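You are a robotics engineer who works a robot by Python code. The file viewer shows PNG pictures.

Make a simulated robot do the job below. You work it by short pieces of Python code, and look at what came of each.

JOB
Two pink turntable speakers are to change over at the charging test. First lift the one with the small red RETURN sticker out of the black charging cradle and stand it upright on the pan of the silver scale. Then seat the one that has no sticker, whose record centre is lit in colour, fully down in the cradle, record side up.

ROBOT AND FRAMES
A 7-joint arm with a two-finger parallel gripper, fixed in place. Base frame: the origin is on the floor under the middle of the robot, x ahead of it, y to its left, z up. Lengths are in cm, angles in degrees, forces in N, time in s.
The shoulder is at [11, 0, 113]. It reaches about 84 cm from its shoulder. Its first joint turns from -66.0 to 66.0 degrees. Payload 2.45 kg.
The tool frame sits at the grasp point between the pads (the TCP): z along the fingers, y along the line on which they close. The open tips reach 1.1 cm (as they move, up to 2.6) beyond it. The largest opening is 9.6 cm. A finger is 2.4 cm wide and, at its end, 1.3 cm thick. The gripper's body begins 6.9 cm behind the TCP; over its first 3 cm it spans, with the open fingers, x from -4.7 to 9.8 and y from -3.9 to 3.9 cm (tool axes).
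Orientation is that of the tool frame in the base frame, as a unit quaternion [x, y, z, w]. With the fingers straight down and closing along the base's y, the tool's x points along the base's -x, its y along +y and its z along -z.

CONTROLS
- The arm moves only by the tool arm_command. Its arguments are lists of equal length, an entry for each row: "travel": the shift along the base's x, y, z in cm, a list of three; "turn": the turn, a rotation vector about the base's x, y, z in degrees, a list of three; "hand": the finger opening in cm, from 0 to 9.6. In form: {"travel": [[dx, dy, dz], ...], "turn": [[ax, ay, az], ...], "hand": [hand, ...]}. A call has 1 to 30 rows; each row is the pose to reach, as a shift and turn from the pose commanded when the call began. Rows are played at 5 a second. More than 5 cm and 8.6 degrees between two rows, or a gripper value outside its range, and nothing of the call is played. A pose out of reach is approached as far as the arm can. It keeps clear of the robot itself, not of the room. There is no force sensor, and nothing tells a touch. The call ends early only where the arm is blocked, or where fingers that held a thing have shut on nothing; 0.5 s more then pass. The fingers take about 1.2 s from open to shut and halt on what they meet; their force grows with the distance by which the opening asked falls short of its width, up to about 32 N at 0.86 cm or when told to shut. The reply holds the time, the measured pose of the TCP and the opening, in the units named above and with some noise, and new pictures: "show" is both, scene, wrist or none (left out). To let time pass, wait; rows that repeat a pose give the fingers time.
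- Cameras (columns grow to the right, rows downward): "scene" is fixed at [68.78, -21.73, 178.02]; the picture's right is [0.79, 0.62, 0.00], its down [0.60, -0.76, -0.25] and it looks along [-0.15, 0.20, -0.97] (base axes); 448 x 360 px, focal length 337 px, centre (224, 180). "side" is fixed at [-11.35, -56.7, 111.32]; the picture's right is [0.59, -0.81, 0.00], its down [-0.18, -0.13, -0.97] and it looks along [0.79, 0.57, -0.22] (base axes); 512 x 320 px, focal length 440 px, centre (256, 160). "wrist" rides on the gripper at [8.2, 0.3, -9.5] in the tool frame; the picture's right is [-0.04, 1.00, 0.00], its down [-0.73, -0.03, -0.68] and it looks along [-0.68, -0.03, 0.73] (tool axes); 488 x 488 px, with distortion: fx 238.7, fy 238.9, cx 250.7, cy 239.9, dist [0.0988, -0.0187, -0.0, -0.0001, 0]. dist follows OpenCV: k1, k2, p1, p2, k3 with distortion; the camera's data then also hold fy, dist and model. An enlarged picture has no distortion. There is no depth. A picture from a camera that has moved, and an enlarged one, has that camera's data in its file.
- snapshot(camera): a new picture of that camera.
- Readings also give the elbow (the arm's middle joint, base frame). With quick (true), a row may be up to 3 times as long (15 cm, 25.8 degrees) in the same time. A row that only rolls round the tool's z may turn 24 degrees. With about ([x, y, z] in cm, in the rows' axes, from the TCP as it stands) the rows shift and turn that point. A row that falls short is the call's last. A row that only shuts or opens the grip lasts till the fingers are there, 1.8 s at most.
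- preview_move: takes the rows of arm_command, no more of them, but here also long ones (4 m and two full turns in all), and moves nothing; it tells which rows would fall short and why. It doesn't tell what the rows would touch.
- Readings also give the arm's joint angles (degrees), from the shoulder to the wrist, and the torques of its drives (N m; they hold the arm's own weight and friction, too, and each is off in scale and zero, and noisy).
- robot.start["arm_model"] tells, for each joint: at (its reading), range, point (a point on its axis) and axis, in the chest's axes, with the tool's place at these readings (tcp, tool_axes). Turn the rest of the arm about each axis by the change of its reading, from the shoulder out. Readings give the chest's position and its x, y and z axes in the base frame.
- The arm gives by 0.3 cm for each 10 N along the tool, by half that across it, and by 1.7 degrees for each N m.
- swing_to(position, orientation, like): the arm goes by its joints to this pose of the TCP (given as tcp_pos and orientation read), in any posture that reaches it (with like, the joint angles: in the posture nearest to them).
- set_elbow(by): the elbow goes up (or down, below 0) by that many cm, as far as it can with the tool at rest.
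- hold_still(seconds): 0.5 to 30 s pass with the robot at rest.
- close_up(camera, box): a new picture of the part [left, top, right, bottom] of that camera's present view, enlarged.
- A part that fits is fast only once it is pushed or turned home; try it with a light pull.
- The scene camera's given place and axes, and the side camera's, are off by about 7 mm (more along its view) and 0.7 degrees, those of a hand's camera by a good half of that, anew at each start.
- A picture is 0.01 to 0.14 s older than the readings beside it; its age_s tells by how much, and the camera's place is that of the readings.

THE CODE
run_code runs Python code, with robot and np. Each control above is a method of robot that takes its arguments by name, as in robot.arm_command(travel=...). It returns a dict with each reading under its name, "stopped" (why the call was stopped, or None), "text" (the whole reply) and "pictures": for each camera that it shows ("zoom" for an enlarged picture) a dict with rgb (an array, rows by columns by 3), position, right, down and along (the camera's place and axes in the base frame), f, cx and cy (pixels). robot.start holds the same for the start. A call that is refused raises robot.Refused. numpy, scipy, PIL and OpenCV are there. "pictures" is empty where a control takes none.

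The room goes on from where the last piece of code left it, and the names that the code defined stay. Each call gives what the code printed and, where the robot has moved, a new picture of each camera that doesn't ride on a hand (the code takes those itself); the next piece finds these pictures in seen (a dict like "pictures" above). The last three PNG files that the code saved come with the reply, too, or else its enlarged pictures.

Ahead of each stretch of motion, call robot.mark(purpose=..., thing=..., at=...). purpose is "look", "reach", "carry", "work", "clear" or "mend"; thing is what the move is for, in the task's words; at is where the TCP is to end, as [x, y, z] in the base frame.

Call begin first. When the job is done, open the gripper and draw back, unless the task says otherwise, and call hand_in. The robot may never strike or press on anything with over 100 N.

Request:
begin()

```text
The code runs in /workdir/runs/start0.
time_s: 0.0
tcp_pos: [45.43, -19.09, 105.94]
orientation: [0.0, 1.0, -0.001, 0.0]
finger_gap: 9.56
joint angles: [29.0, 19.7, 0.2, 105.5, -0.1, 54.8, -28.7]
joint torques: [-0.2, -8.8, 0.02, -4.92, -0.02, -0.13, 0.12]
elbow: [22.84, -6.61, 142.2]
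chest position: [10.99, 0.06, 113.02]
chest axes: [[1.0, 0.0, 0.0], [0.0, 1.0, 0.0], [0.0, 0.0, 1.0]]
at 0 s; pictures: scene, side
```

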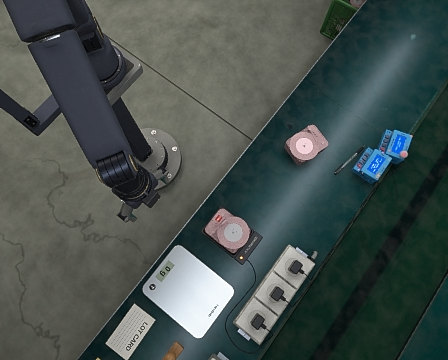

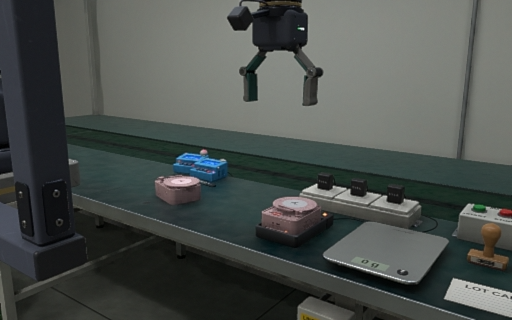

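```python
from PIL import Image
print(robot.start.keys())
print(robot.start['text'])
print(robot.start['arm_model'])
def cu(cam,box,name):
    r=robot.close_up(camera=cam,box=box)
    p=r['pictures']['zoom']
    Image.fromarray(np.asarray(p['rgb']).astype(np.uint8)).save(name)
    print(name,{k:(v if k!='rgb' else v.shape) for k,v in p.items()})
    return p
zA=cu('scene',[195,198,275,278],'a.png')
zB=cu('scene',[272,112,342,182],'b.png')
zC=cu('side',[245,180,345,255],'c.png')
```

```text
dict_keys(['stopped', 'text', 'time_s', 'tcp_pos', 'orientation', 'finger_gap', 'joint angles', 'joint torques', 'elbow', 'chest position', 'chest axes', 'pictures', 'arm_model'])
time_s: 0.0
tcp_pos: [45.43, -19.09, 105.94]
orientation: [0.0, 1.0, -0.001, 0.0]
finger_gap: 9.56
joint angles: [29.0, 19.7, 0.2, 105.5, -0.1, 54.8, -28.7]
joint torques: [-0.2, -8.8, 0.02, -4.92, -0.02, -0.13, 0.12]
elbow: [22.84, -6.61, 142.2]
chest position: [10.99, 0.06, 113.02]
chest axes: [[1.0, 0.0, 0.0], [0.0, 1.0, 0.0], [0.0, 0.0, 1.0]]
{'at': [28.99, 19.73, 0.2, 105.52, -0.09, 54.76, -28.75], 'range': [[-64.0, 64.0], [-84.0, 118.0], [-147.0, 147.0], [2.0, 147.0], [-164.0, 164.0], [-115.0, 115.0], [-172.0, 172.0]], 'point': [[0.0, 0.0, -11.6], [0.0, 0.0, 0.0], [2.86, -1.58, 9.1], [11.81, -6.53, 29.41], [20.03, -11.05, 26.18], [34.52, -19.0, 14.5], [34.52, -19.0, 8.0]], 'axis': [[0.0, 0.0, -1.0], [0.4847, 0.8747, 0.0], [0.2953, -0.1636, 0.9413], [0.4818, 0.8763, 0.0012], [0.7159, -0.3928, -0.5772], [0.481, 0.8767, 0.0], [-0.0001, 0.0, -1.0]], 'slides': [False, False, False, False, False, False, False], 'tcp': [34.52, -19.0, -7.16], 'tool_axes': [[-1.0, 0.0001, 0.0001], [0.0001, 1.0, 0.0], [-0.0001, 0.0, -1.0]]}
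a.png {'position': array([ 68.78, -21.73, 178.02]), 'right': array([0.7881, 0.6155, 0.    ]), 'down': array([ 0.5963, -0.7635, -0.2481]), 'along': array([-0.1527,  0.1955, -0.9687]), 'f': 1514.7, 'cx': 174.5, 'cy': -81.0, 'age_s': 0.026, 'rgb': (360, 448, 3)}
b.png {'position': array([ 68.78, -21.73, 178.02]), 'right': array([0.7881, 0.6155, 0.    ]), 'down': array([ 0.5963, -0.7635, -0.2481]), 'along': array([-0.1527,  0.1955, -0.9687]), 'f': 1731.1, 'cx': -202.9, 'cy': 349.7, 'age_s': 0.026, 'rgb': (360, 448, 3)}
c.png {'position': array([-11.35, -56.7 , 111.32]), 'right': array([ 0.5883, -0.8086,  0.    ]), 'down': array([-0.1816, -0.1321, -0.9745]), 'along': array([ 0.788 ,  0.5733, -0.2246]), 'f': 1875.6, 'cx': 89.6, 'cy': -85.3, 'age_s': 0.014, 'rgb': (320, 512, 3)}
at 0 s; pictures: a.png, b.png, c.png
```

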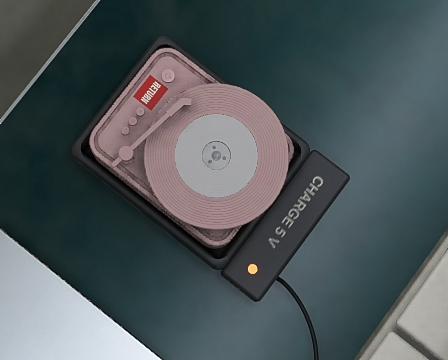

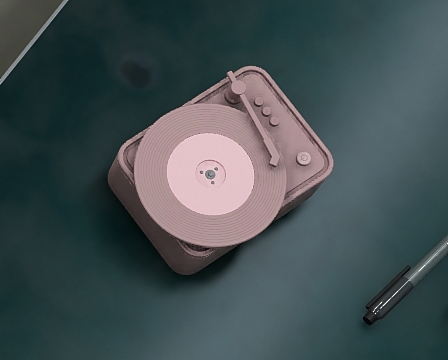

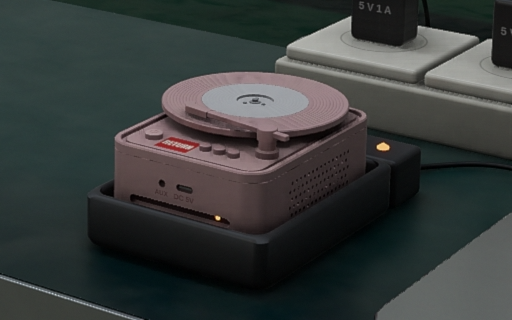

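```python
zD=cu('side',[140,160,220,215],'d.png')
zE=cu('side',[315,205,455,295],'e.png')
zF=cu('scene',[135,235,245,345],'f.png')
```

```text
d.png {'position': array([-11.35, -56.7 , 111.32]), 'right': array([ 0.5883, -0.8086,  0.    ]), 'down': array([-0.1816, -0.1321, -0.9745]), 'along': array([ 0.788 ,  0.5733, -0.2246]), 'f': 2557.7, 'cx': 698.2, 'cy': 0.0, 'age_s': 0.014, 'rgb': (320, 512, 3)}
e.png {'position': array([-11.35, -56.7 , 111.32]), 'right': array([ 0.5883, -0.8086,  0.    ]), 'down': array([-0.1816, -0.1321, -0.9745]), 'along': array([ 0.788 ,  0.5733, -0.2246]), 'f': 1563.0, 'cx': -202.7, 'cy': -160.0, 'age_s': 0.014, 'rgb': (320, 512, 3)}
f.png {'position': array([ 68.78, -21.73, 178.02]), 'right': array([0.7881, 0.6155, 0.    ]), 'down': array([ 0.5963, -0.7635, -0.2481]), 'along': array([-0.1527,  0.1955, -0.9687]), 'f': 1101.6, 'cx': 335.3, 'cy': -180.0, 'age_s': 0.026, 'rgb': (360, 448, 3)}
at 0 s; pictures: d.png, e.png, f.png
```

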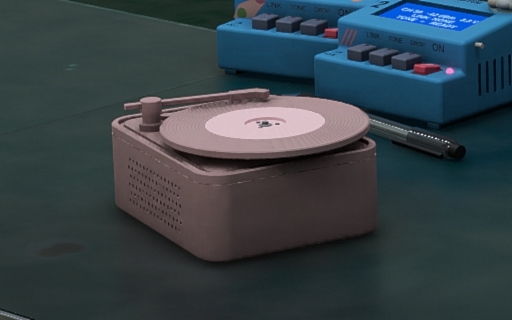

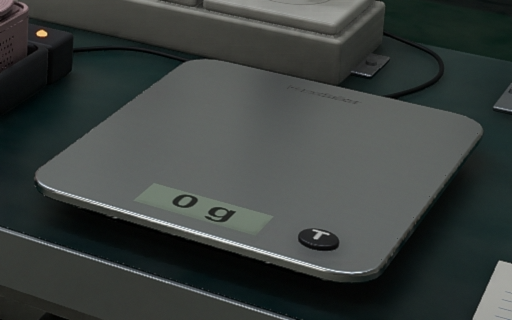

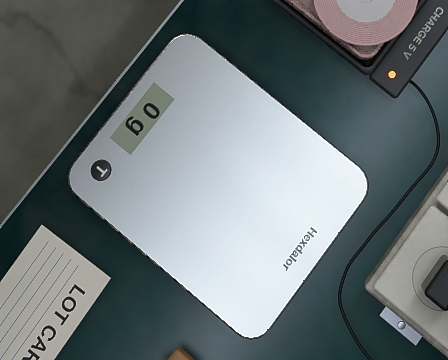

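```python
import cv2
from scipy.spatial.transform import Rotation as Rot
np.set_printoptions(precision=2,suppress=True)
def ray(p,u,v):
    if 'dist' in p and p['dist'] is not None:
        K=np.array([[p['f'],0,p['cx']],[0,p.get('fy',p['f']),p['cy']],[0,0,1.]])
        x,y=cv2.undistortPoints(np.array([[[u,v]]],float),K,np.array(p['dist'],float))[0,0]
    else:
        x,y=(u-p['cx'])/p['f'],(v-p['cy'])/p['f']
    d=np.array(p['along'])+x*np.array(p['right'])+y*np.array(p['down'])
    return np.array(p['position'],float),d/np.linalg.norm(d)
def tri(*obs):
    A=np.zeros((3,3));b=np.zeros(3);R=[]
    for p,u,v in obs:
        o,d=ray(p,u,v);M=np.eye(3)-np.outer(d,d);A+=M;b+=M@o;R.append((o,M))
    X=np.linalg.solve(A,b)
    return X,np.array([np.linalg.norm(M@(X-o)) for o,M in R])
def onz(p,u,v,z):
    o,d=ray(p,u,v);return o+d*(z-o[2])/d[2]
def proj(p,X):
    d=np.atleast_2d(X)-np.array(p['position'])
    x=d@np.array(p['right'])/(d@np.array(p['along']));y=d@np.array(p['down'])/(d@np.array(p['along']))
    if 'dist' in p and p['dist'] is not None:
        k1,k2,p1,p2,k3=p['dist'];r2=x*x+y*y;s=1+k1*r2+k2*r2**2+k3*r2**3
        x,y=x*s+2*p1*x*y+p2*(r2+2*x*x),y*s+p1*(r2+2*y*y)+2*p2*x*y
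    return np.c_[p['cx']+p['f']*x,p['cy']+p.get('fy',p['f'])*y]
print('A centre',tri((zA,216.5,156),(zC,256,99)))
print('LED',tri((zA,252.5,269),(zC,383.5,146.5)))
print('sticker',tri((zA,151,92),(zC,177,145)))
print('knob',tri((zA,168,76),(zC,153.5,133)))
print('pivot',tri((zA,126,153),(zC,267,131)))
print('B centre',tri((zB,210,174),(zD,264,122)))
print('B pivot',tri((zB,238.5,87),(zD,151,99)))
print('tare',tri((zF,101,171),(zE,319,236)))
print('LED',tri((zF,392,75),(zE,42,33)))
print('disp',tri((zF,158,83),(zE,134,201)),tri((zF,174,98),(zE,155,183)),tri((zF,128,155),(zE,274,216)),tri((zF,110,139),(zE,254,235)))
```

```text
A centre (array([ 64.86, -12.22,  81.69]), array([0.69, 0.69]))
LED (array([ 70.97, -16.17,  78.3 ]), array([0.69, 0.69]))
sticker (array([ 58.98, -11.49,  80.85]), array([0.71, 0.71]))
knob (array([ 59.21, -10.01,  81.07]), array([0.73, 0.73]))
pivot (array([ 60.26, -15.6 ,  82.06]), array([0.71, 0.71]))
B centre (array([65.74, 22.26, 80.5 ]), array([0.7, 0.7]))
B pivot (array([63.96, 27.6 , 81.08]), array([0.65, 0.65]))
tare (array([ 56.06, -38.11,  77.67]), array([0.77, 0.77]))
LED (array([ 70.98, -16.18,  78.31]), array([0.72, 0.72]))
disp (array([ 55.04, -29.46,  77.28]), array([0.74, 0.74])) (array([ 57.05, -29.6 ,  77.5 ]), array([0.69, 0.69])) (array([ 57.01, -35.68,  77.56]), array([0.77, 0.77])) (array([ 54.85, -35.58,  77.44]), array([0.83, 0.83]))
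at 0 s; pictures: none, as the robot has not moved
```

```python
def save(p,name,s=1):
    im=Image.fromarray(np.asarray(p['rgb']).astype(np.uint8))
    if s!=1: im=im.resize((int(im.width*s),int(im.height*s)),Image.LANCZOS)
    im.save(name)
r=robot.snapshot(camera='wrist');w0=r['pictures']['wrist'];save(w0,'w0.png',2)
print({k:v for k,v in w0.items() if k!='rgb'})
zG=cu('side',[220,0,340,120],'g.png')
zH=cu('scene',[95,160,175,240],'h.png')
```

```text
{'position': array([ 37.31, -18.76, 115.32]), 'right': array([0.04, 1.  , 0.  ]), 'down': array([ 0.73, -0.03,  0.68]), 'along': array([ 0.68, -0.03, -0.73]), 'f': 238.7, 'cx': 250.7, 'cy': 239.9, 'fy': 238.9, 'dist': array([ 0.1 , -0.02, -0.  , -0.  ,  0.  ]), 'model': 'radial', 'age_s': 0.035}
g.png {'position': array([-11.35, -56.7 , 111.32]), 'right': array([ 0.59, -0.81,  0.  ]), 'down': array([-0.18, -0.13, -0.97]), 'along': array([ 0.79,  0.57, -0.22]), 'f': 1172.3, 'cx': 192.0, 'cy': 426.7, 'age_s': 0.014, 'rgb': (320, 512, 3)}
h.png {'position': array([ 68.78, -21.73, 178.02]), 'right': array([0.79, 0.62, 0.  ]), 'down': array([ 0.6 , -0.76, -0.25]), 'along': array([-0.15,  0.2 , -0.97]), 'f': 1514.7, 'cx': 624.5, 'cy': 90.0, 'age_s': 0.026, 'rgb': (360, 448, 3)}
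at 0 s; pictures: w0.png, g.png, h.png
```

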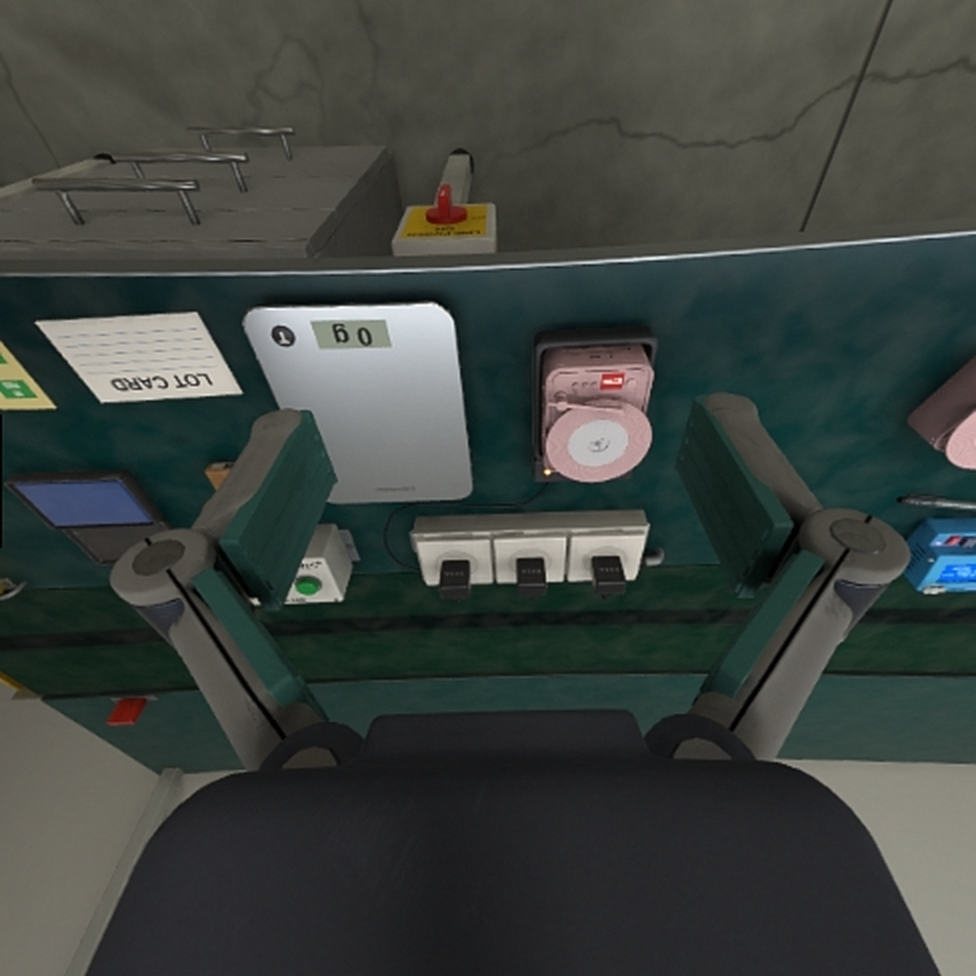

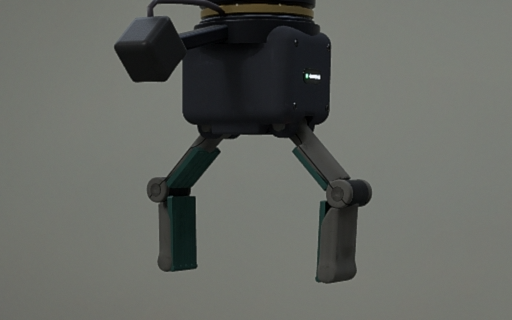

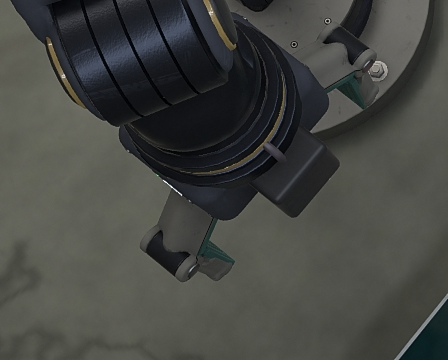

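```python
np.set_printoptions(precision=3,suppress=True)
def cu(cam,box,name,s=2):
    r=robot.close_up(camera=cam,box=box)
    p=r['pictures']['zoom']; save(p,name,s)
    p['cam']=cam
    for k in ('tcp_pos','orientation'):
        if k in r: p[k]=np.array(r[k])
    print(name,{k:(v if k!='rgb' else v.shape) for k,v in p.items()})
    return p
wA=cu('wrist',[250,155,345,250],'wa.png')
sA=cu('scene',[197,203,269,267],'sa.png',2.5)
dA=cu('side',[250,190,338,250],'da.png',2)
```

```text
wa.png {'position': array([ 37.31, -18.76, 115.32]), 'right': array([0.041, 0.999, 0.001]), 'down': array([ 0.733, -0.031,  0.68 ]), 'along': array([ 0.679, -0.027, -0.733]), 'f': 1240.5, 'cx': 4.2, 'cy': 435.4, 'age_s': 0.035, 'rgb': (488, 488, 3), 'cam': 'wrist'}
sa.png {'position': array([ 68.78, -21.73, 178.02]), 'right': array([0.788, 0.616, 0.   ]), 'down': array([ 0.596, -0.763, -0.248]), 'along': array([-0.153,  0.196, -0.969]), 'f': 1893.4, 'cx': 173.4, 'cy': -129.4, 'age_s': 0.026, 'rgb': (360, 448, 3), 'cam': 'scene'}
da.png {'position': array([-11.35, -56.7 , 111.32]), 'right': array([ 0.588, -0.809,  0.   ]), 'down': array([-0.182, -0.132, -0.975]), 'along': array([ 0.788,  0.573, -0.225]), 'f': 2344.5, 'cx': 53.3, 'cy': -160.0, 'age_s': 0.014, 'rgb': (320, 512, 3), 'cam': 'side'}
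at 0 s; pictures: wa.png, sa.png, da.png
```

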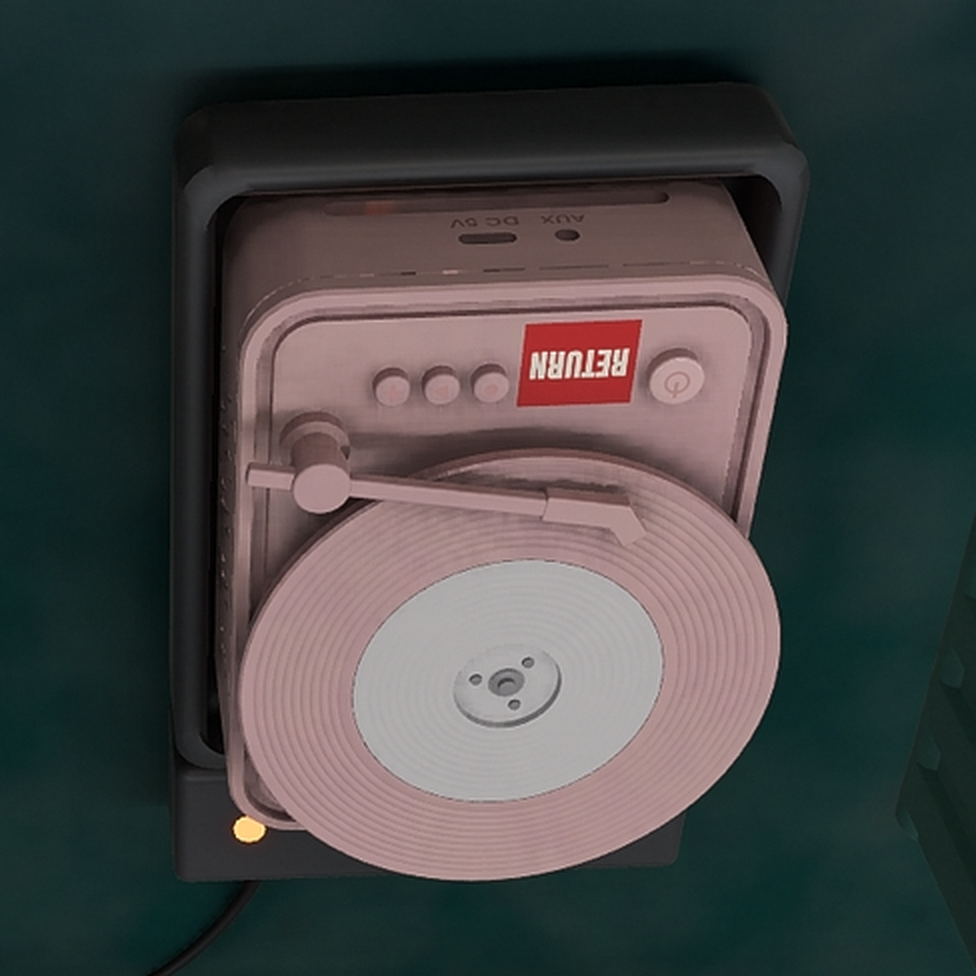

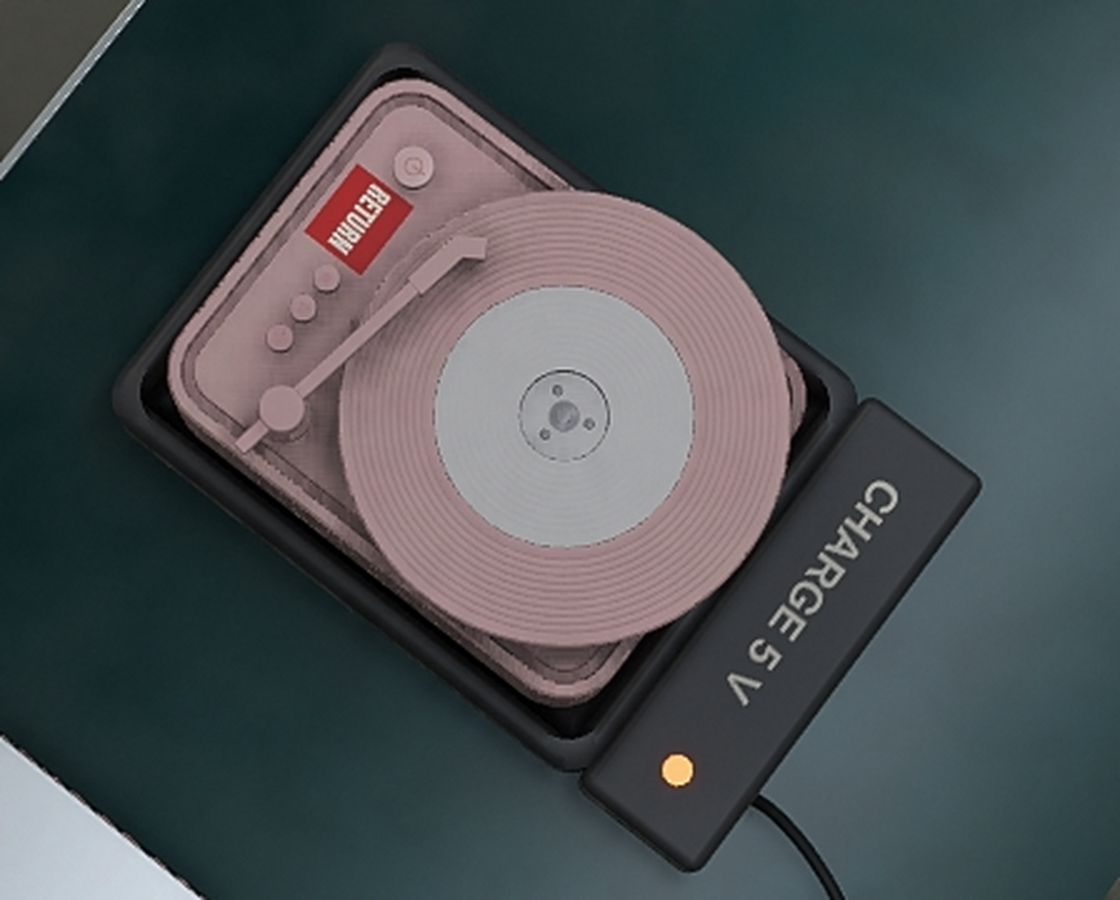

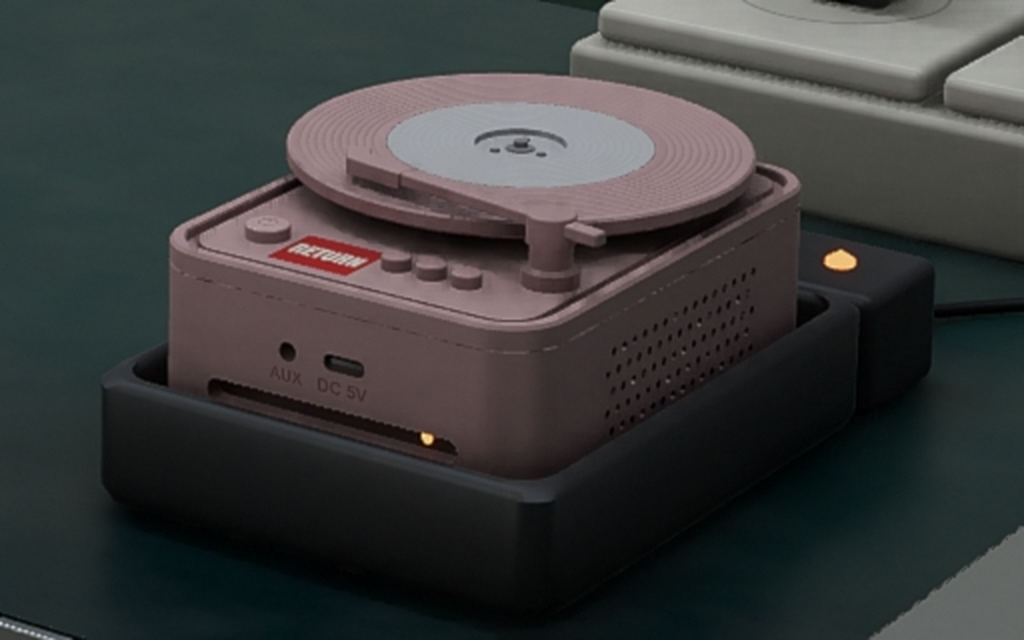

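```python
sB=cu('scene',[274,115,340,177],'sb.png',2.5)
dB=cu('side',[143,163,213,211],'db.png',2)
wS=cu('wrist',[115,135,245,265],'ws.png')
```

```text
sb.png {'position': array([ 68.78, -21.73, 178.02]), 'right': array([0.788, 0.616, 0.   ]), 'down': array([ 0.596, -0.763, -0.248]), 'along': array([-0.153,  0.196, -0.969]), 'f': 1954.5, 'cx': -257.9, 'cy': 377.4, 'age_s': 0.026, 'rgb': (360, 448, 3), 'cam': 'scene'}
db.png {'position': array([-11.35, -56.7 , 111.32]), 'right': array([ 0.588, -0.809,  0.   ]), 'down': array([-0.182, -0.132, -0.975]), 'along': array([ 0.788,  0.573, -0.225]), 'f': 2930.6, 'cx': 776.0, 'cy': -20.0, 'age_s': 0.014, 'rgb': (320, 512, 3), 'cam': 'side'}
ws.png {'position': array([ 37.31, -18.76, 115.32]), 'right': array([0.041, 0.999, 0.001]), 'down': array([ 0.733, -0.031,  0.68 ]), 'along': array([ 0.679, -0.027, -0.733]), 'f': 909.9, 'cx': 505.7, 'cy': 392.3, 'age_s': 0.035, 'rgb': (488, 488, 3), 'cam': 'wrist'}
at 0 s; pictures: sb.png, db.png, ws.png
```

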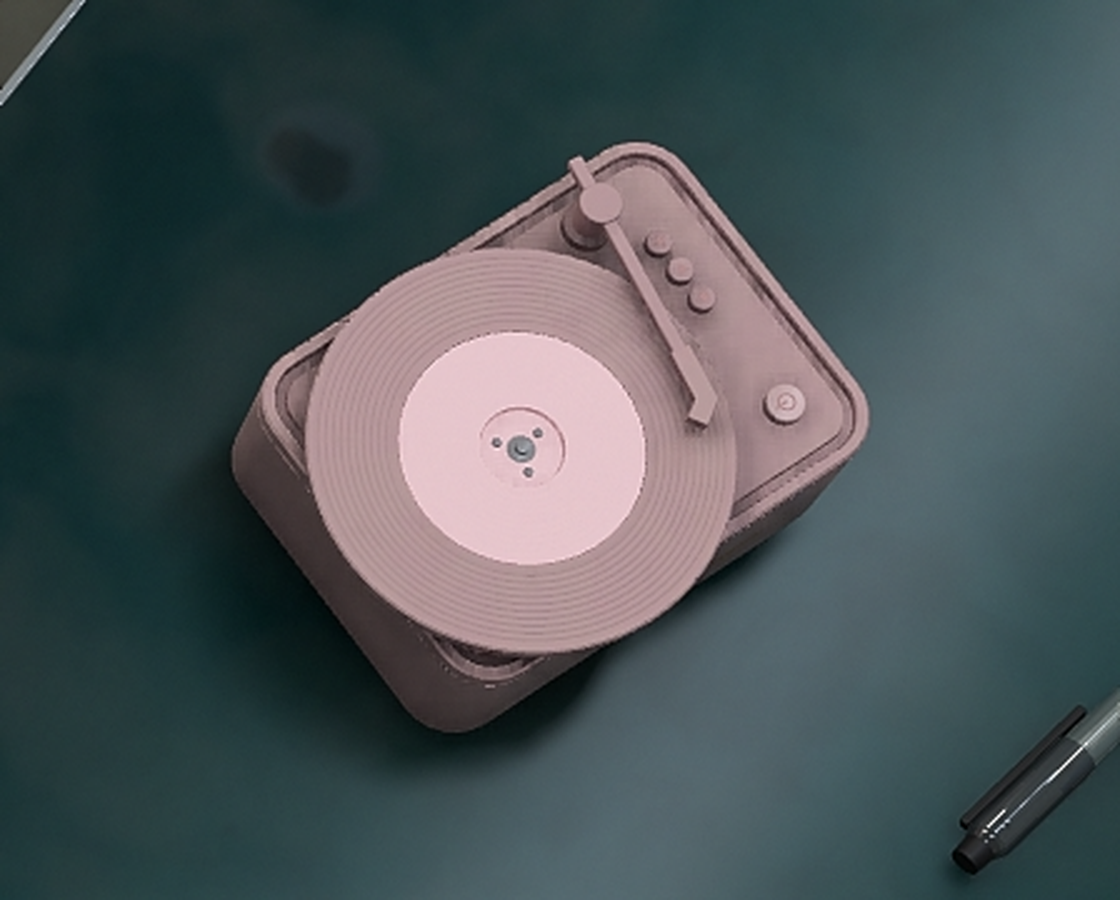

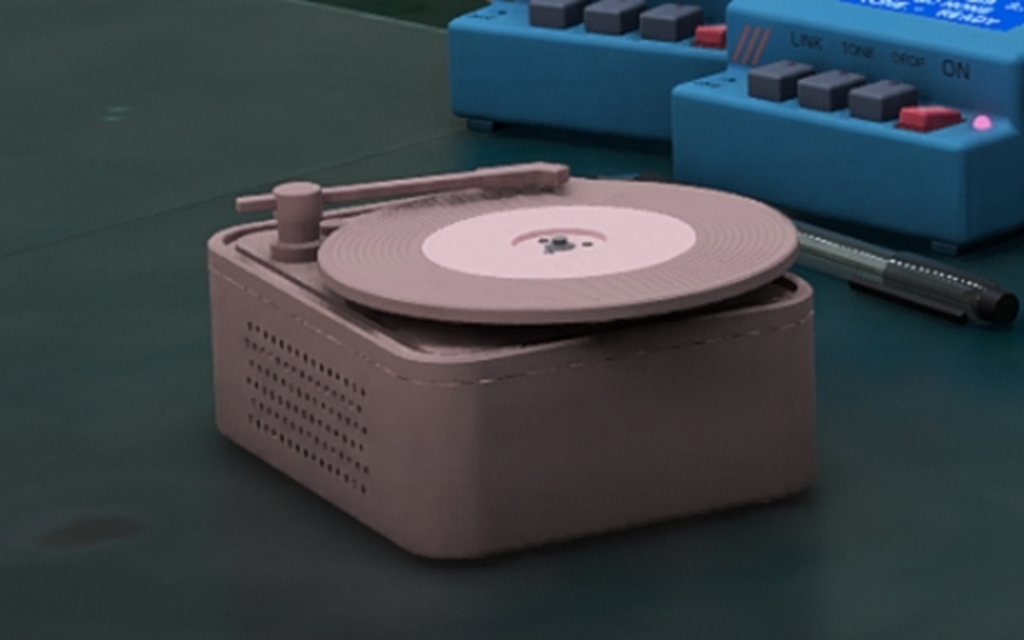

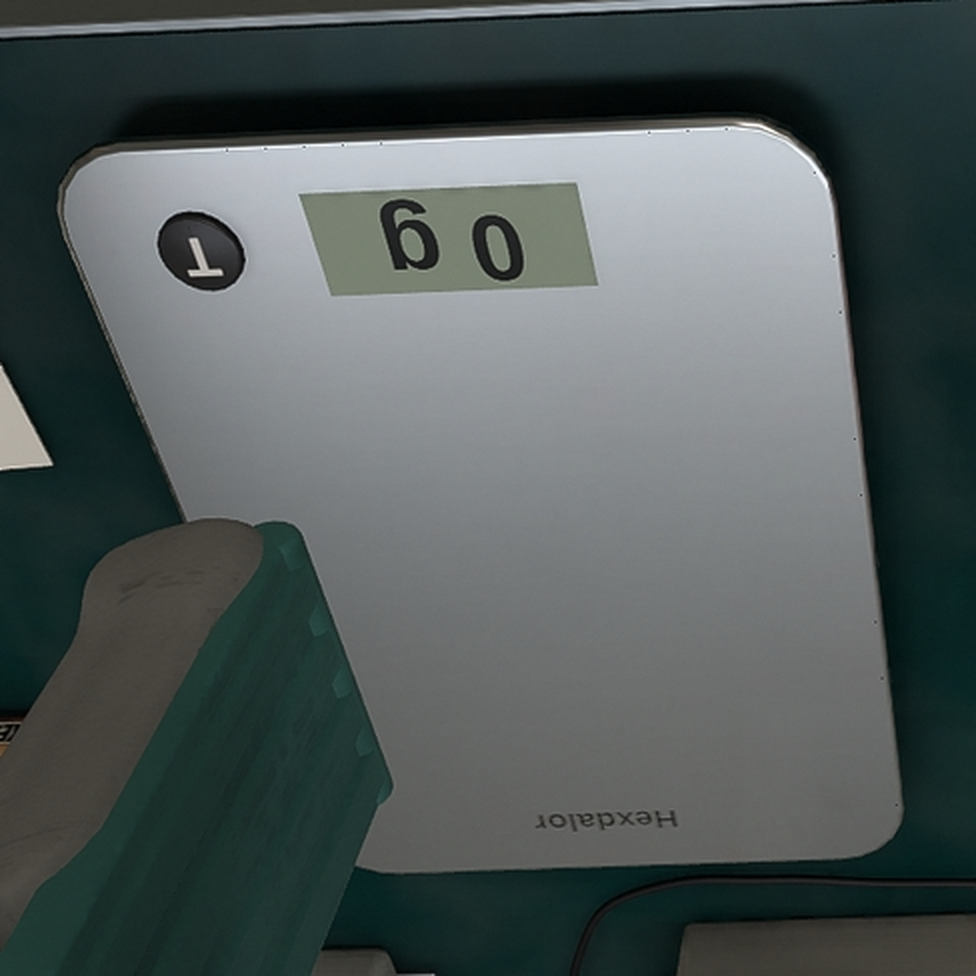

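```python
sS=cu('scene',[137,240,241,342],'ss.png',2.5)
dS=cu('side',[318,210,452,292],'ds.png',2)
dG=cu('side',[232,52,332,114],'dg.png',2)
```

```text
ss.png {'position': array([ 68.78, -21.73, 178.02]), 'right': array([0.788, 0.616, 0.   ]), 'down': array([ 0.596, -0.763, -0.248]), 'along': array([-0.153,  0.196, -0.969]), 'f': 1188.0, 'cx': 347.5, 'cy': -211.8, 'age_s': 0.026, 'rgb': (360, 448, 3), 'cam': 'scene'}
ds.png {'position': array([-11.35, -56.7 , 111.32]), 'right': array([ 0.588, -0.809,  0.   ]), 'down': array([-0.182, -0.132, -0.975]), 'along': array([ 0.788,  0.573, -0.225]), 'f': 1679.7, 'cx': -236.9, 'cy': -187.7, 'age_s': 0.014, 'rgb': (320, 512, 3), 'cam': 'side'}
dg.png {'position': array([-11.35, -56.7 , 111.32]), 'right': array([ 0.588, -0.809,  0.   ]), 'down': array([-0.182, -0.132, -0.975]), 'along': array([ 0.788,  0.573, -0.225]), 'f': 2250.7, 'cx': 122.9, 'cy': 554.2, 'age_s': 0.014, 'rgb': (320, 512, 3), 'cam': 'side'}
at 0 s; pictures: ss.png, ds.png, dg.png
```

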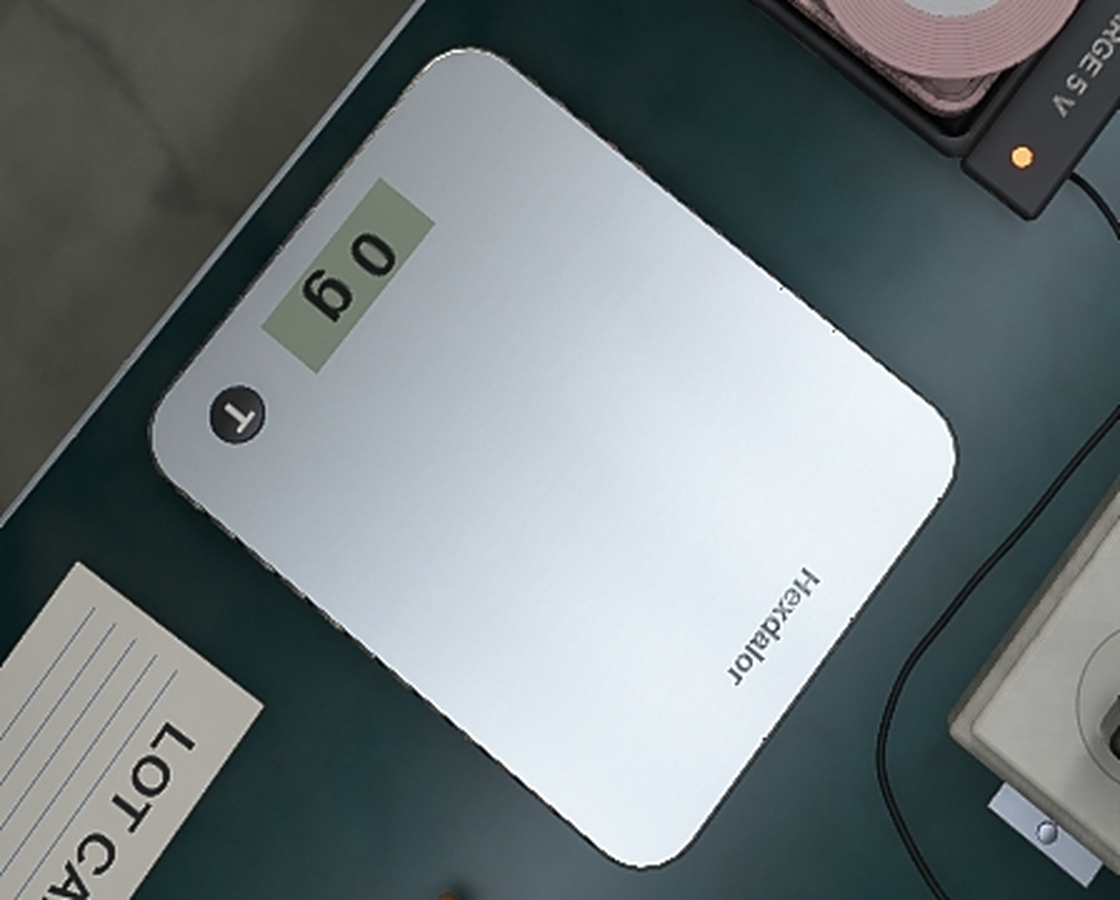

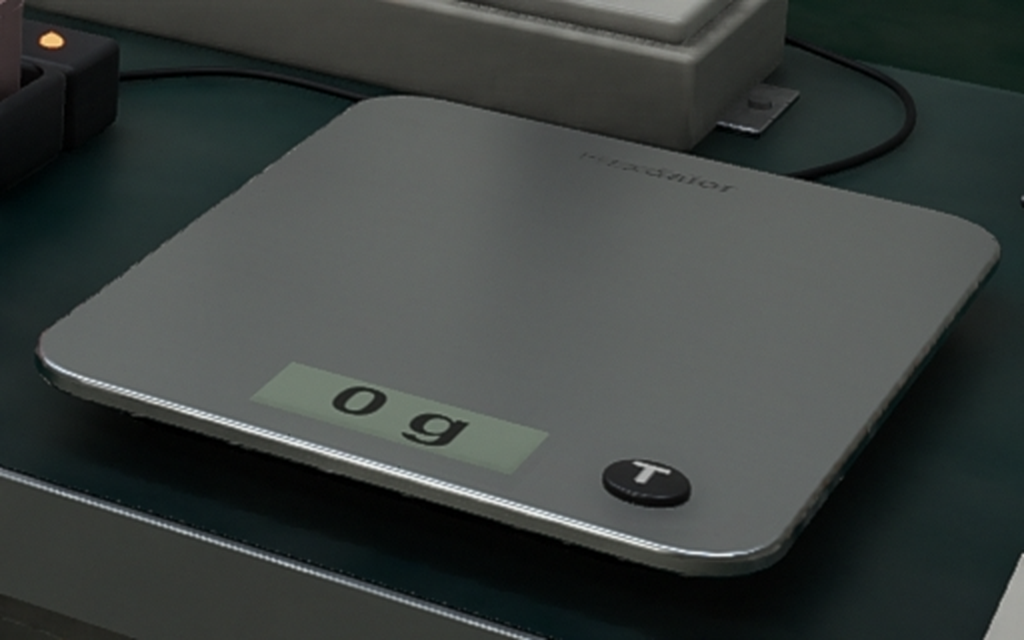

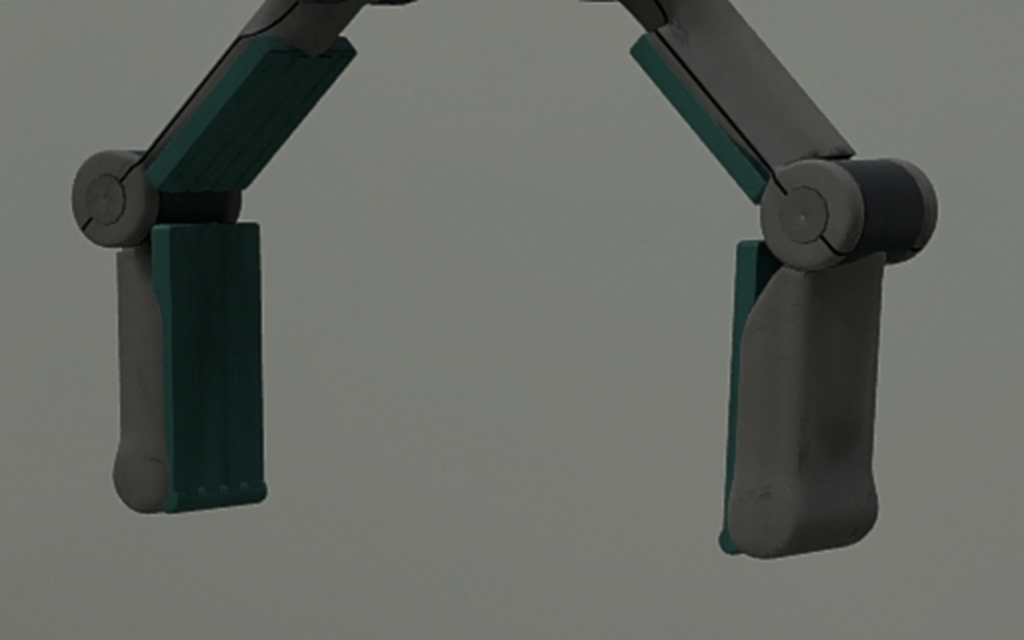

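```python
from scipy.optimize import least_squares
w0['cam']='wrist'
P0=np.array(robot.start['tcp_pos']);Q0=np.array(robot.start['orientation'])
for p in (w0,wA,wS): p['tcp_pos']=P0;p['orientation']=Q0;p['pose']=0
OBS=[]
def add(p,s,sig=1.0,**pts):
    for k,(u,v) in pts.items(): OBS.append((k,p,u/s,v/s,sig))
add(wA,2,st1=(527,324),st2=(641,320),st3=(631,402),st4=(517,406),Ak=(677,383),Ap=(321,488),Ab1=(489,387),Ab2=(440,388),Ab3=(391,389),led=(249,829),As1=(475,679),As2=(528,662),As3=(514,705))
add(sA,2.5,st1=(305,231),st2=(360,164),st3=(413,208),st4=(359,275),Ak=(414,166),Ap=(281,407),Ab1=(326,277),Ab2=(302,307),Ab3=(279,337),led=(678,770),As1=(545,434),As2=(557,390),As3=(589,424))
add(dA,2,st1=(346,275),st2=(268,257),st3=(307,236),st4=(383,253),Ak=(267,222),Ap=(551,213),Ab1=(396,255),Ab2=(431,263),Ab3=(466,271),led=(840,260),As1=(541,154),As2=(495,151))
add(wS,2,d1=(299,194),d2=(577,183),d3=(598,285),d4=(331,296),card=(52,465),H=(667,819))
add(sS,2.5,d1=(261,327),d2=(381,177),d3=(436,223),d4=(317,374),card=(264,706),H=(807,578),tab1=(988,805),tab2=(1087,887),card2=(78,562))
add(dS,2,d1=(512,475),d2=(249,398),d3=(293,362),d4=(549,433),tab1=(759,131),tab2=(799,91))
add(sB,2.5,Bp=(601,202),Bc=(521,449),Bs1=(528,472),Bs2=(538,433),pen=(966,862))
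add(dB,2,Bp=(297,189),Bc=(560,240),Bs1=(587,244),Bs2=(543,241),pen=(1007,309))
add(w0,2,0.7,card2=(196,312),hL=(857,535),hR=(153,556))
add(dG,2,hL=(105,199),hR=(803,215))
add(dG,2,2,tipm=(172,511),tipp=(266,500))
CAL={'scene':np.zeros(6),'side':np.zeros(6),'wrist':np.zeros(6)}
POSE={}
def cor(p,cal=None,pose=None):
    cal=CAL if cal is None else cal; pose=POSE if pose is None else pose
    c=cal[p['cam']];q=dict(p)
    t,w=c[:3],np.radians(c[3:])
    if p['cam']=='wrist':
        Rt=Rot.from_quat(p['orientation']);t=Rt.apply(t);w=Rt.apply(w)
        if p.get('pose') in pose:
            e=pose[p['pose']];t=t+e[:3];w=w+np.radians(e[3:])
    R=Rot.from_rotvec(w).as_matrix()
    q['position']=np.array(p['position'])+t
    for k in('right','down','along'):q[k]=R@np.array(p[k])
    return q
def BA(extra=None):
    global CAL,PTS,POSE
    names=sorted({o[0] for o in OBS});X0=[]
    poses=sorted({o[1]['pose'] for o in OBS if o[1]['cam']=='wrist'})
    for n in names:
        ob=[(cor(p),u,v) for k,p,u,v,s in OBS if k==n]
        X0.append(tri(*ob)[0] if len(ob)>1 else P0)
    pics={}
    for k,p,u,v,s in OBS: pics.setdefault(id(p),[p,[]])[1].append((names.index(k),u,v,s))
    npz=18+6*len(poses)
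    def unpack(x):
        return {'scene':x[:6],'side':x[6:12],'wrist':x[12:18]},{k:x[18+6*i:24+6*i] for i,k in enumerate(poses)},x[npz:].reshape(-1,3)
    def f(x):
        cal,pose,X=unpack(x);r=[]
        for p,l in pics.values():
            l=np.array(l);r.append(((proj(cor(p,cal,pose),X[l[:,0].astype(int)])-l[:,1:3])/l[:,3:4]).ravel())
        r+= [cal['scene']/[.45,.45,.8,.45,.45,.45],cal['side']/[.7,.6,.45,.45,.45,.45],cal['wrist']/[.3,.25,.3,.25,.25,.25]]
        for e in pose.values(): r.append(e/[.05,.05,.05,.1,.1,.1])
        D=dict(zip(names,X));Pm=np.array([45.49,-19.03,105.88])
        r.append(np.array([((D['hL'][1]+D['hR'][1])/2-Pm[1])/.06,(D['hL'][0]-D['hR'][0])/.05,(D['hL'][2]-D['hR'][2])/.05]))
        r.append((D['tipm']-Pm-[-1.15,4.8,-1.1])/.12);r.append((D['tipp']-Pm-[1.15,4.8,-1.1])/.12)
        zs=np.array([D[k][2] for k in('d1','d2','d3','d4','H')]);r.append((zs-zs.mean())/.03)
        r.append(np.array([(D['card'][2]-D['card2'][2])/.03]))
        if extra: r.append(extra(D))
        return np.concatenate(r)
    s=least_squares(f,np.r_[CAL['scene'],CAL['side'],CAL['wrist'],np.zeros(6*len(poses)),np.ravel(X0)],loss='soft_l1')
    CAL,POSE,X=unpack(s.x);PTS=dict(zip(names,X))
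    sd=np.sqrt(np.diag(np.linalg.inv(s.jac.T@s.jac)))[npz:].reshape(-1,3)
    print('rms',np.sqrt(np.mean(s.fun**2)),'max',np.abs(s.fun).max());print(CAL,POSE)
    for n,x,e in zip(names,X,sd):print(n,x,e)
BA()
```

```text
rms 0.32364414854617124 max 2.070594149721842
{'scene': array([-0.32 ,  0.723,  0.48 ,  0.512,  0.303, -0.225]), 'side': array([-0.278,  0.202,  0.104, -0.149, -0.122,  0.151]), 'wrist': array([-0.214,  0.01 ,  0.173, -0.142,  0.134, -0.053])} {0: array([ 0.005,  0.   , -0.004,  0.02 ,  0.019,  0.008])}
Ab1 [ 58.733 -11.872  81.253] [0.281 0.147 0.253]
Ab2 [ 58.717 -12.651  81.265] [0.281 0.143 0.252]
Ab3 [ 58.708 -13.422  81.271] [0.281 0.14  0.253]
Ak [58.764 -8.933 81.276] [0.283 0.162 0.253]
Ap [ 59.757 -14.587  82.37 ] [0.285 0.134 0.244]
As1 [ 64.253 -11.685  81.695] [0.318 0.154 0.254]
As2 [ 63.921 -10.822  81.682] [0.316 0.158 0.254]
As3 [ 64.845 -10.968  81.697] [0.321 0.158 0.259]
Bc [65.498 23.63  80.559] [0.363 0.407 0.294]
Bp [63.711 29.096 81.087] [0.36  0.451 0.297]
Bs1 [65.916 23.332 80.437] [0.366 0.405 0.295]
Bs2 [65.586 24.202 80.426] [0.365 0.412 0.296]
H [ 72.966 -29.828  77.647] [0.393 0.182 0.286]
card [ 61.619 -43.664  76.028] [0.322 0.254 0.337]
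card2 [ 53.974 -44.078  76.028] [0.28  0.253 0.338]
d1 [ 54.134 -34.646  77.637] [0.262 0.177 0.285]
d2 [ 54.141 -28.603  77.647] [0.259 0.146 0.284]
d3 [ 56.516 -28.618  77.64 ] [0.273 0.149 0.284]
d4 [ 56.517 -34.628  77.646] [0.276 0.179 0.285]
hL [ 44.278 -12.895 109.51 ] [0.18  0.086 0.098]
hR [ 44.275 -25.185 109.518] [0.181 0.079 0.1  ]
led [ 70.455 -15.148  78.438] [0.367 0.159 0.289]
pen [78.442 23.644 76.125] [0.466 0.428 0.348]
st1 [ 57.778 -11.354  81.02 ] [0.276 0.148 0.254]
st2 [57.813 -9.571 80.975] [0.277 0.158 0.255]
st3 [59.252 -9.547 80.992] [0.288 0.16  0.257]
st4 [ 59.218 -11.356  81.046] [0.286 0.151 0.255]
tab1 [ 81.786 -31.79   76.026] [0.459 0.21  0.34 ]
tab2 [ 85.715 -31.781  76.03 ] [0.491 0.218 0.348]
tipm [ 44.314 -14.194 104.782] [0.114 0.107 0.091]
tipp [ 46.664 -14.263 104.785] [0.114 0.105 0.092]
at 0 s; pictures: none, as the robot has not moved
```

```python
def ortho(p,c,z,half=8,ppc=60,yaw=0,name=None,grid=True,gamma=1):
    q=cor(p);n=int(2*half*ppc)
    a=(np.arange(n)+.5)/ppc-half
    U,V=np.meshgrid(a,-a)
    cs,sn=np.cos(np.radians(yaw)),np.sin(np.radians(yaw))
    X=np.c_[(c[0]+cs*U-sn*V).ravel(),(c[1]+sn*U+cs*V).ravel(),np.full(U.size,z)]
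    uv=(proj(q,X)-.5).astype(np.float32)
    im=cv2.remap(np.asarray(p['rgb']).astype(np.uint8),uv[:,0].reshape(n,n),uv[:,1].reshape(n,n),cv2.INTER_CUBIC)
    if gamma!=1: im=(255*(im/255.)**gamma).astype(np.uint8)
    if grid:
        ov=im.copy()
        for k in range(-int(half),int(half)+1):
            t=int(round((k+half)*ppc))
            cv2.line(ov,(t,0),(t,n),(255,255,0),1);cv2.line(ov,(0,n-t),(n,n-t),(255,255,0),1)
        im=cv2.addWeighted(im,.75,ov,.25,0)
        for k in range(-int(half),int(half)+1):
            t=int(round((k+half)*ppc))
            cv2.putText(im,str(k),(t+2,12),0,.4,(255,255,0));cv2.putText(im,str(k),(2,n-t-2),0,.4,(255,255,0))
    if name: Image.fromarray(im).save(name)
    return im
ortho(sA,(63,-11.5),81.1,name='o1.png',gamma=.7);ortho(wA,(63,-11.5),81.1,name='o2.png',gamma=.7)
a=PTS['Ap']-(PTS['As1']+PTS['As2']+PTS['As3'])/3;b=PTS['Bp']-PTS['Bc']
dy=np.degrees(np.arctan2(b[1],b[0])-np.arctan2(a[1],a[0]));print(dy,np.linalg.norm(a[:2]),np.linalg.norm(b[:2]))
ortho(sB,(66,25),79.83,yaw=dy,name='o3.png',gamma=.7);
```

```text
251.2977484785402 5.722936459835629 5.750684640808885
at 0 s; pictures: o1.png, o2.png, o3.png
```

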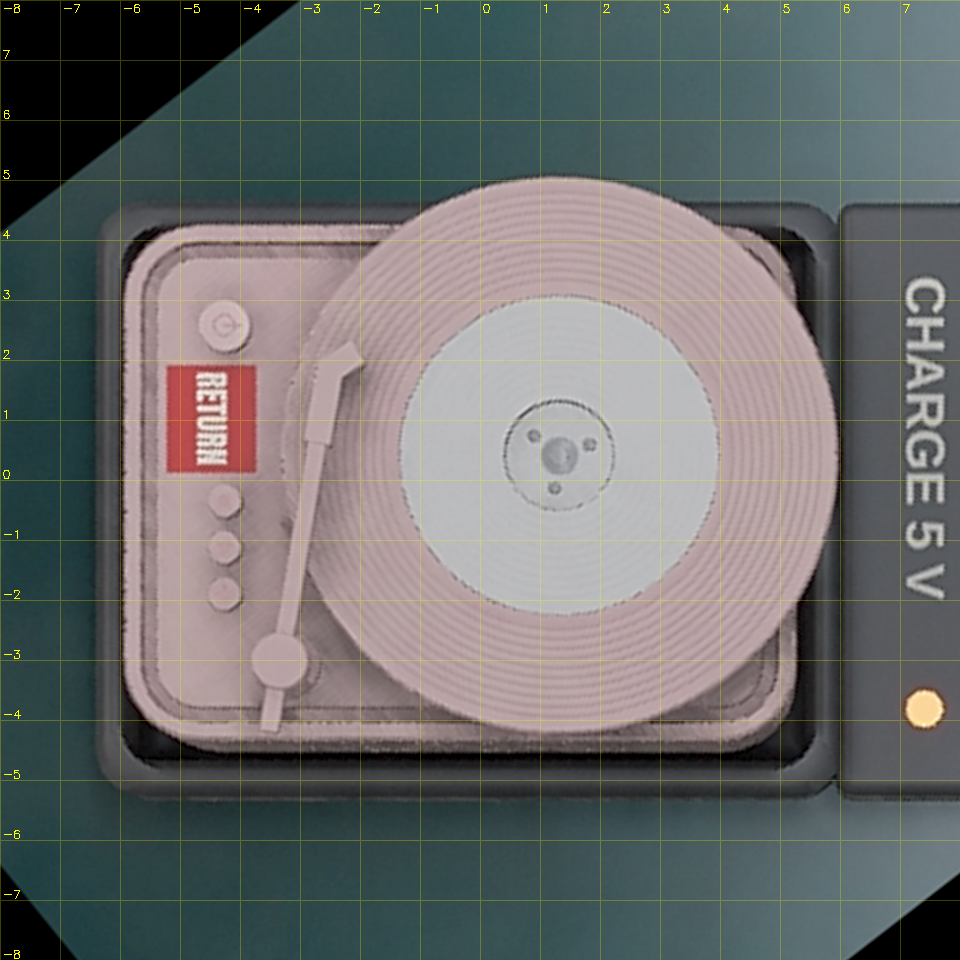

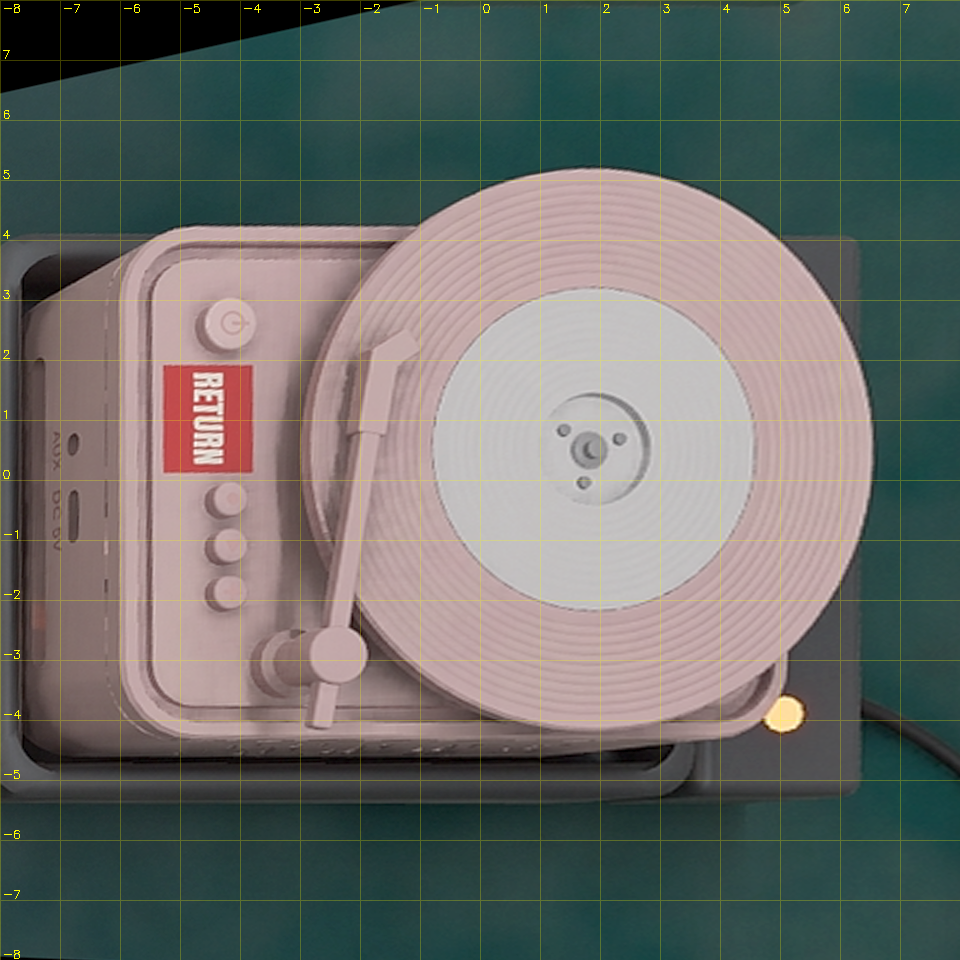

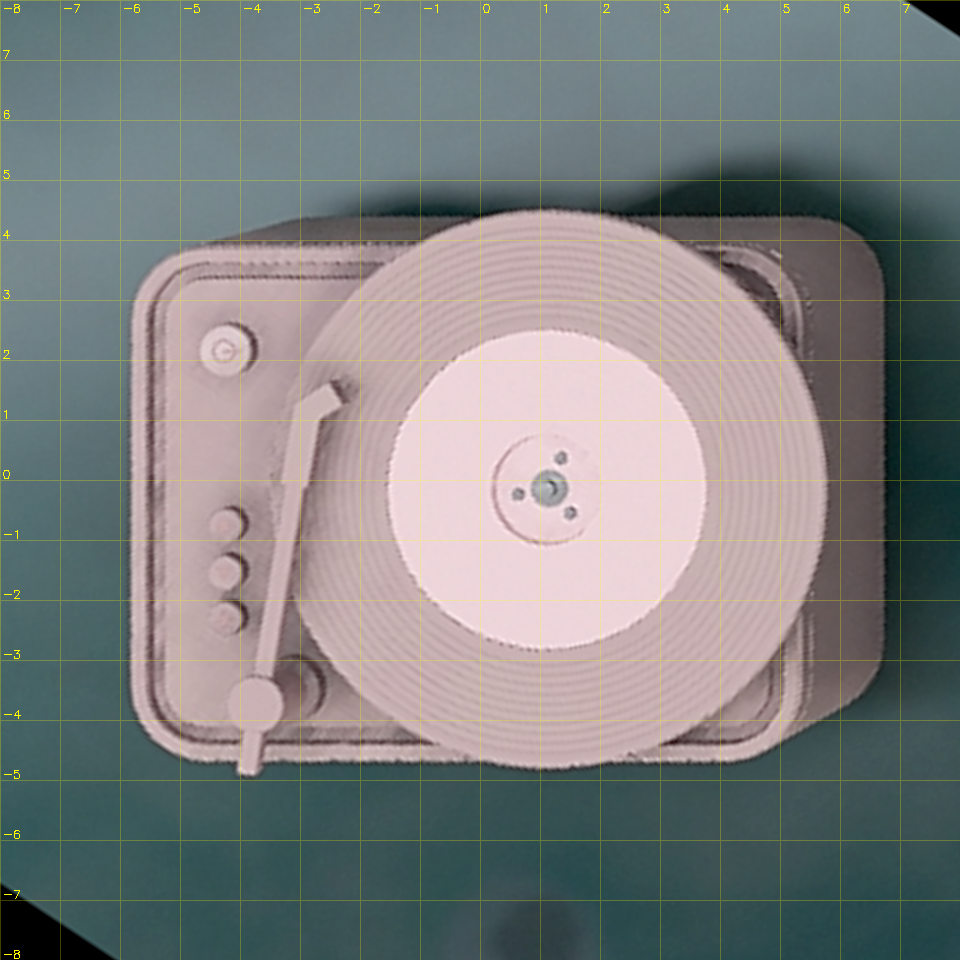

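```python
def rrect(c,hx,hy,r,z,yaw=0):
    pts=[]
    for sx,sy,a0 in((1,1,0),(-1,1,90),(-1,-1,180),(1,-1,270)):
        for a in np.radians(np.linspace(a0,a0+90,10)):
            pts.append([sx*(hx-r)+r*np.cos(a),sy*(hy-r)+r*np.sin(a),0])
    pts.append(pts[0])
    return Rot.from_euler('z',yaw,degrees=True).apply(pts)+[c[0],c[1],z]
def overlay(p,curves,name,s=2,gamma=.6):
    im=np.array(Image.fromarray(np.asarray(p['rgb']).astype(np.uint8)).resize((int(p['rgb'].shape[1]*s),int(p['rgb'].shape[0]*s)),Image.LANCZOS))
    im=(255*(im/255.)**gamma).astype(np.uint8)
    cols=[(255,255,0),(0,255,255),(0,255,0),(255,0,0),(255,0,255),(255,255,255)]
    for i,c in enumerate(curves):
        cv2.polylines(im,[np.round((proj(cor(p),c)*s-.5)*16).astype(np.int32)],False,cols[i%6],1,cv2.LINE_AA,4)
    Image.fromarray(im).save(name)
cA=np.array([62.65,-11.52])
cv=[rrect(cA,5.6,4.28,1.3,81.1),rrect(cA,6.25,4.95,.9,78.5),rrect(cA,6.4,5.1,1,76.05)]
overlay(dA,cv,'o1.png');overlay(wA,cv,'o2.png')
cB=np.array([66,25])+Rot.from_euler('z',dy,degrees=True).apply([-.22,-.42,0])[:2];print(cB)
overlay(dB,[rrect(cB,5.6,4.28,1.3,79.83,dy),rrect(cB,5.6,4.28,1.3,76.1,dy)],'o3.png')
rs=[robot.snapshot(camera='side') for i in range(8)]
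print(rs[0].keys())
print([r.get('tcp_pos') for r in rs])
RD=Rot.from_quat([0,1,0,0])
def ori(yaw,tilt=0): return Rot.from_euler('z',yaw,degrees=True)*Rot.from_euler('y',tilt,degrees=True)*RD
gB=np.r_[cB,79.2]+Rot.from_euler('z',dy,degrees=True).apply([-2.4,0,0]);print(gB)
for t in (0,6,10):
    R=ori(dy-360,t)
    print(t,R.apply([0,0,1]),robot.preview_move(travel=[list(gB+[0,0,6]-P0),list(gB-P0)],turn=[list((R*RD.inv()).as_rotvec(degrees=True))]*2,hand=[9.6]*2)['text'])
```

```text
[65.673 25.343]
dict_keys(['stopped', 'text', 'taken', 'pictures'])
[None, None, None, None, None, None, None, None]
[66.442 27.616 79.2  ]
0 [ 0.  0. -1.] would fall short: row 2 (row 2: the arm is stretched; short by 5.0 cm and 0.0 degrees; no clear posture reaches the last pose from here; it does with the tool turned by [28.0, -10.0, 0.0] degrees about the base axes)
6 [ 0.034  0.099 -0.995] every row is in reach
10 [ 0.056  0.164 -0.985] every row is in reach
at 0 s; pictures: scene, side, o1.png, o2.png, o3.png
```

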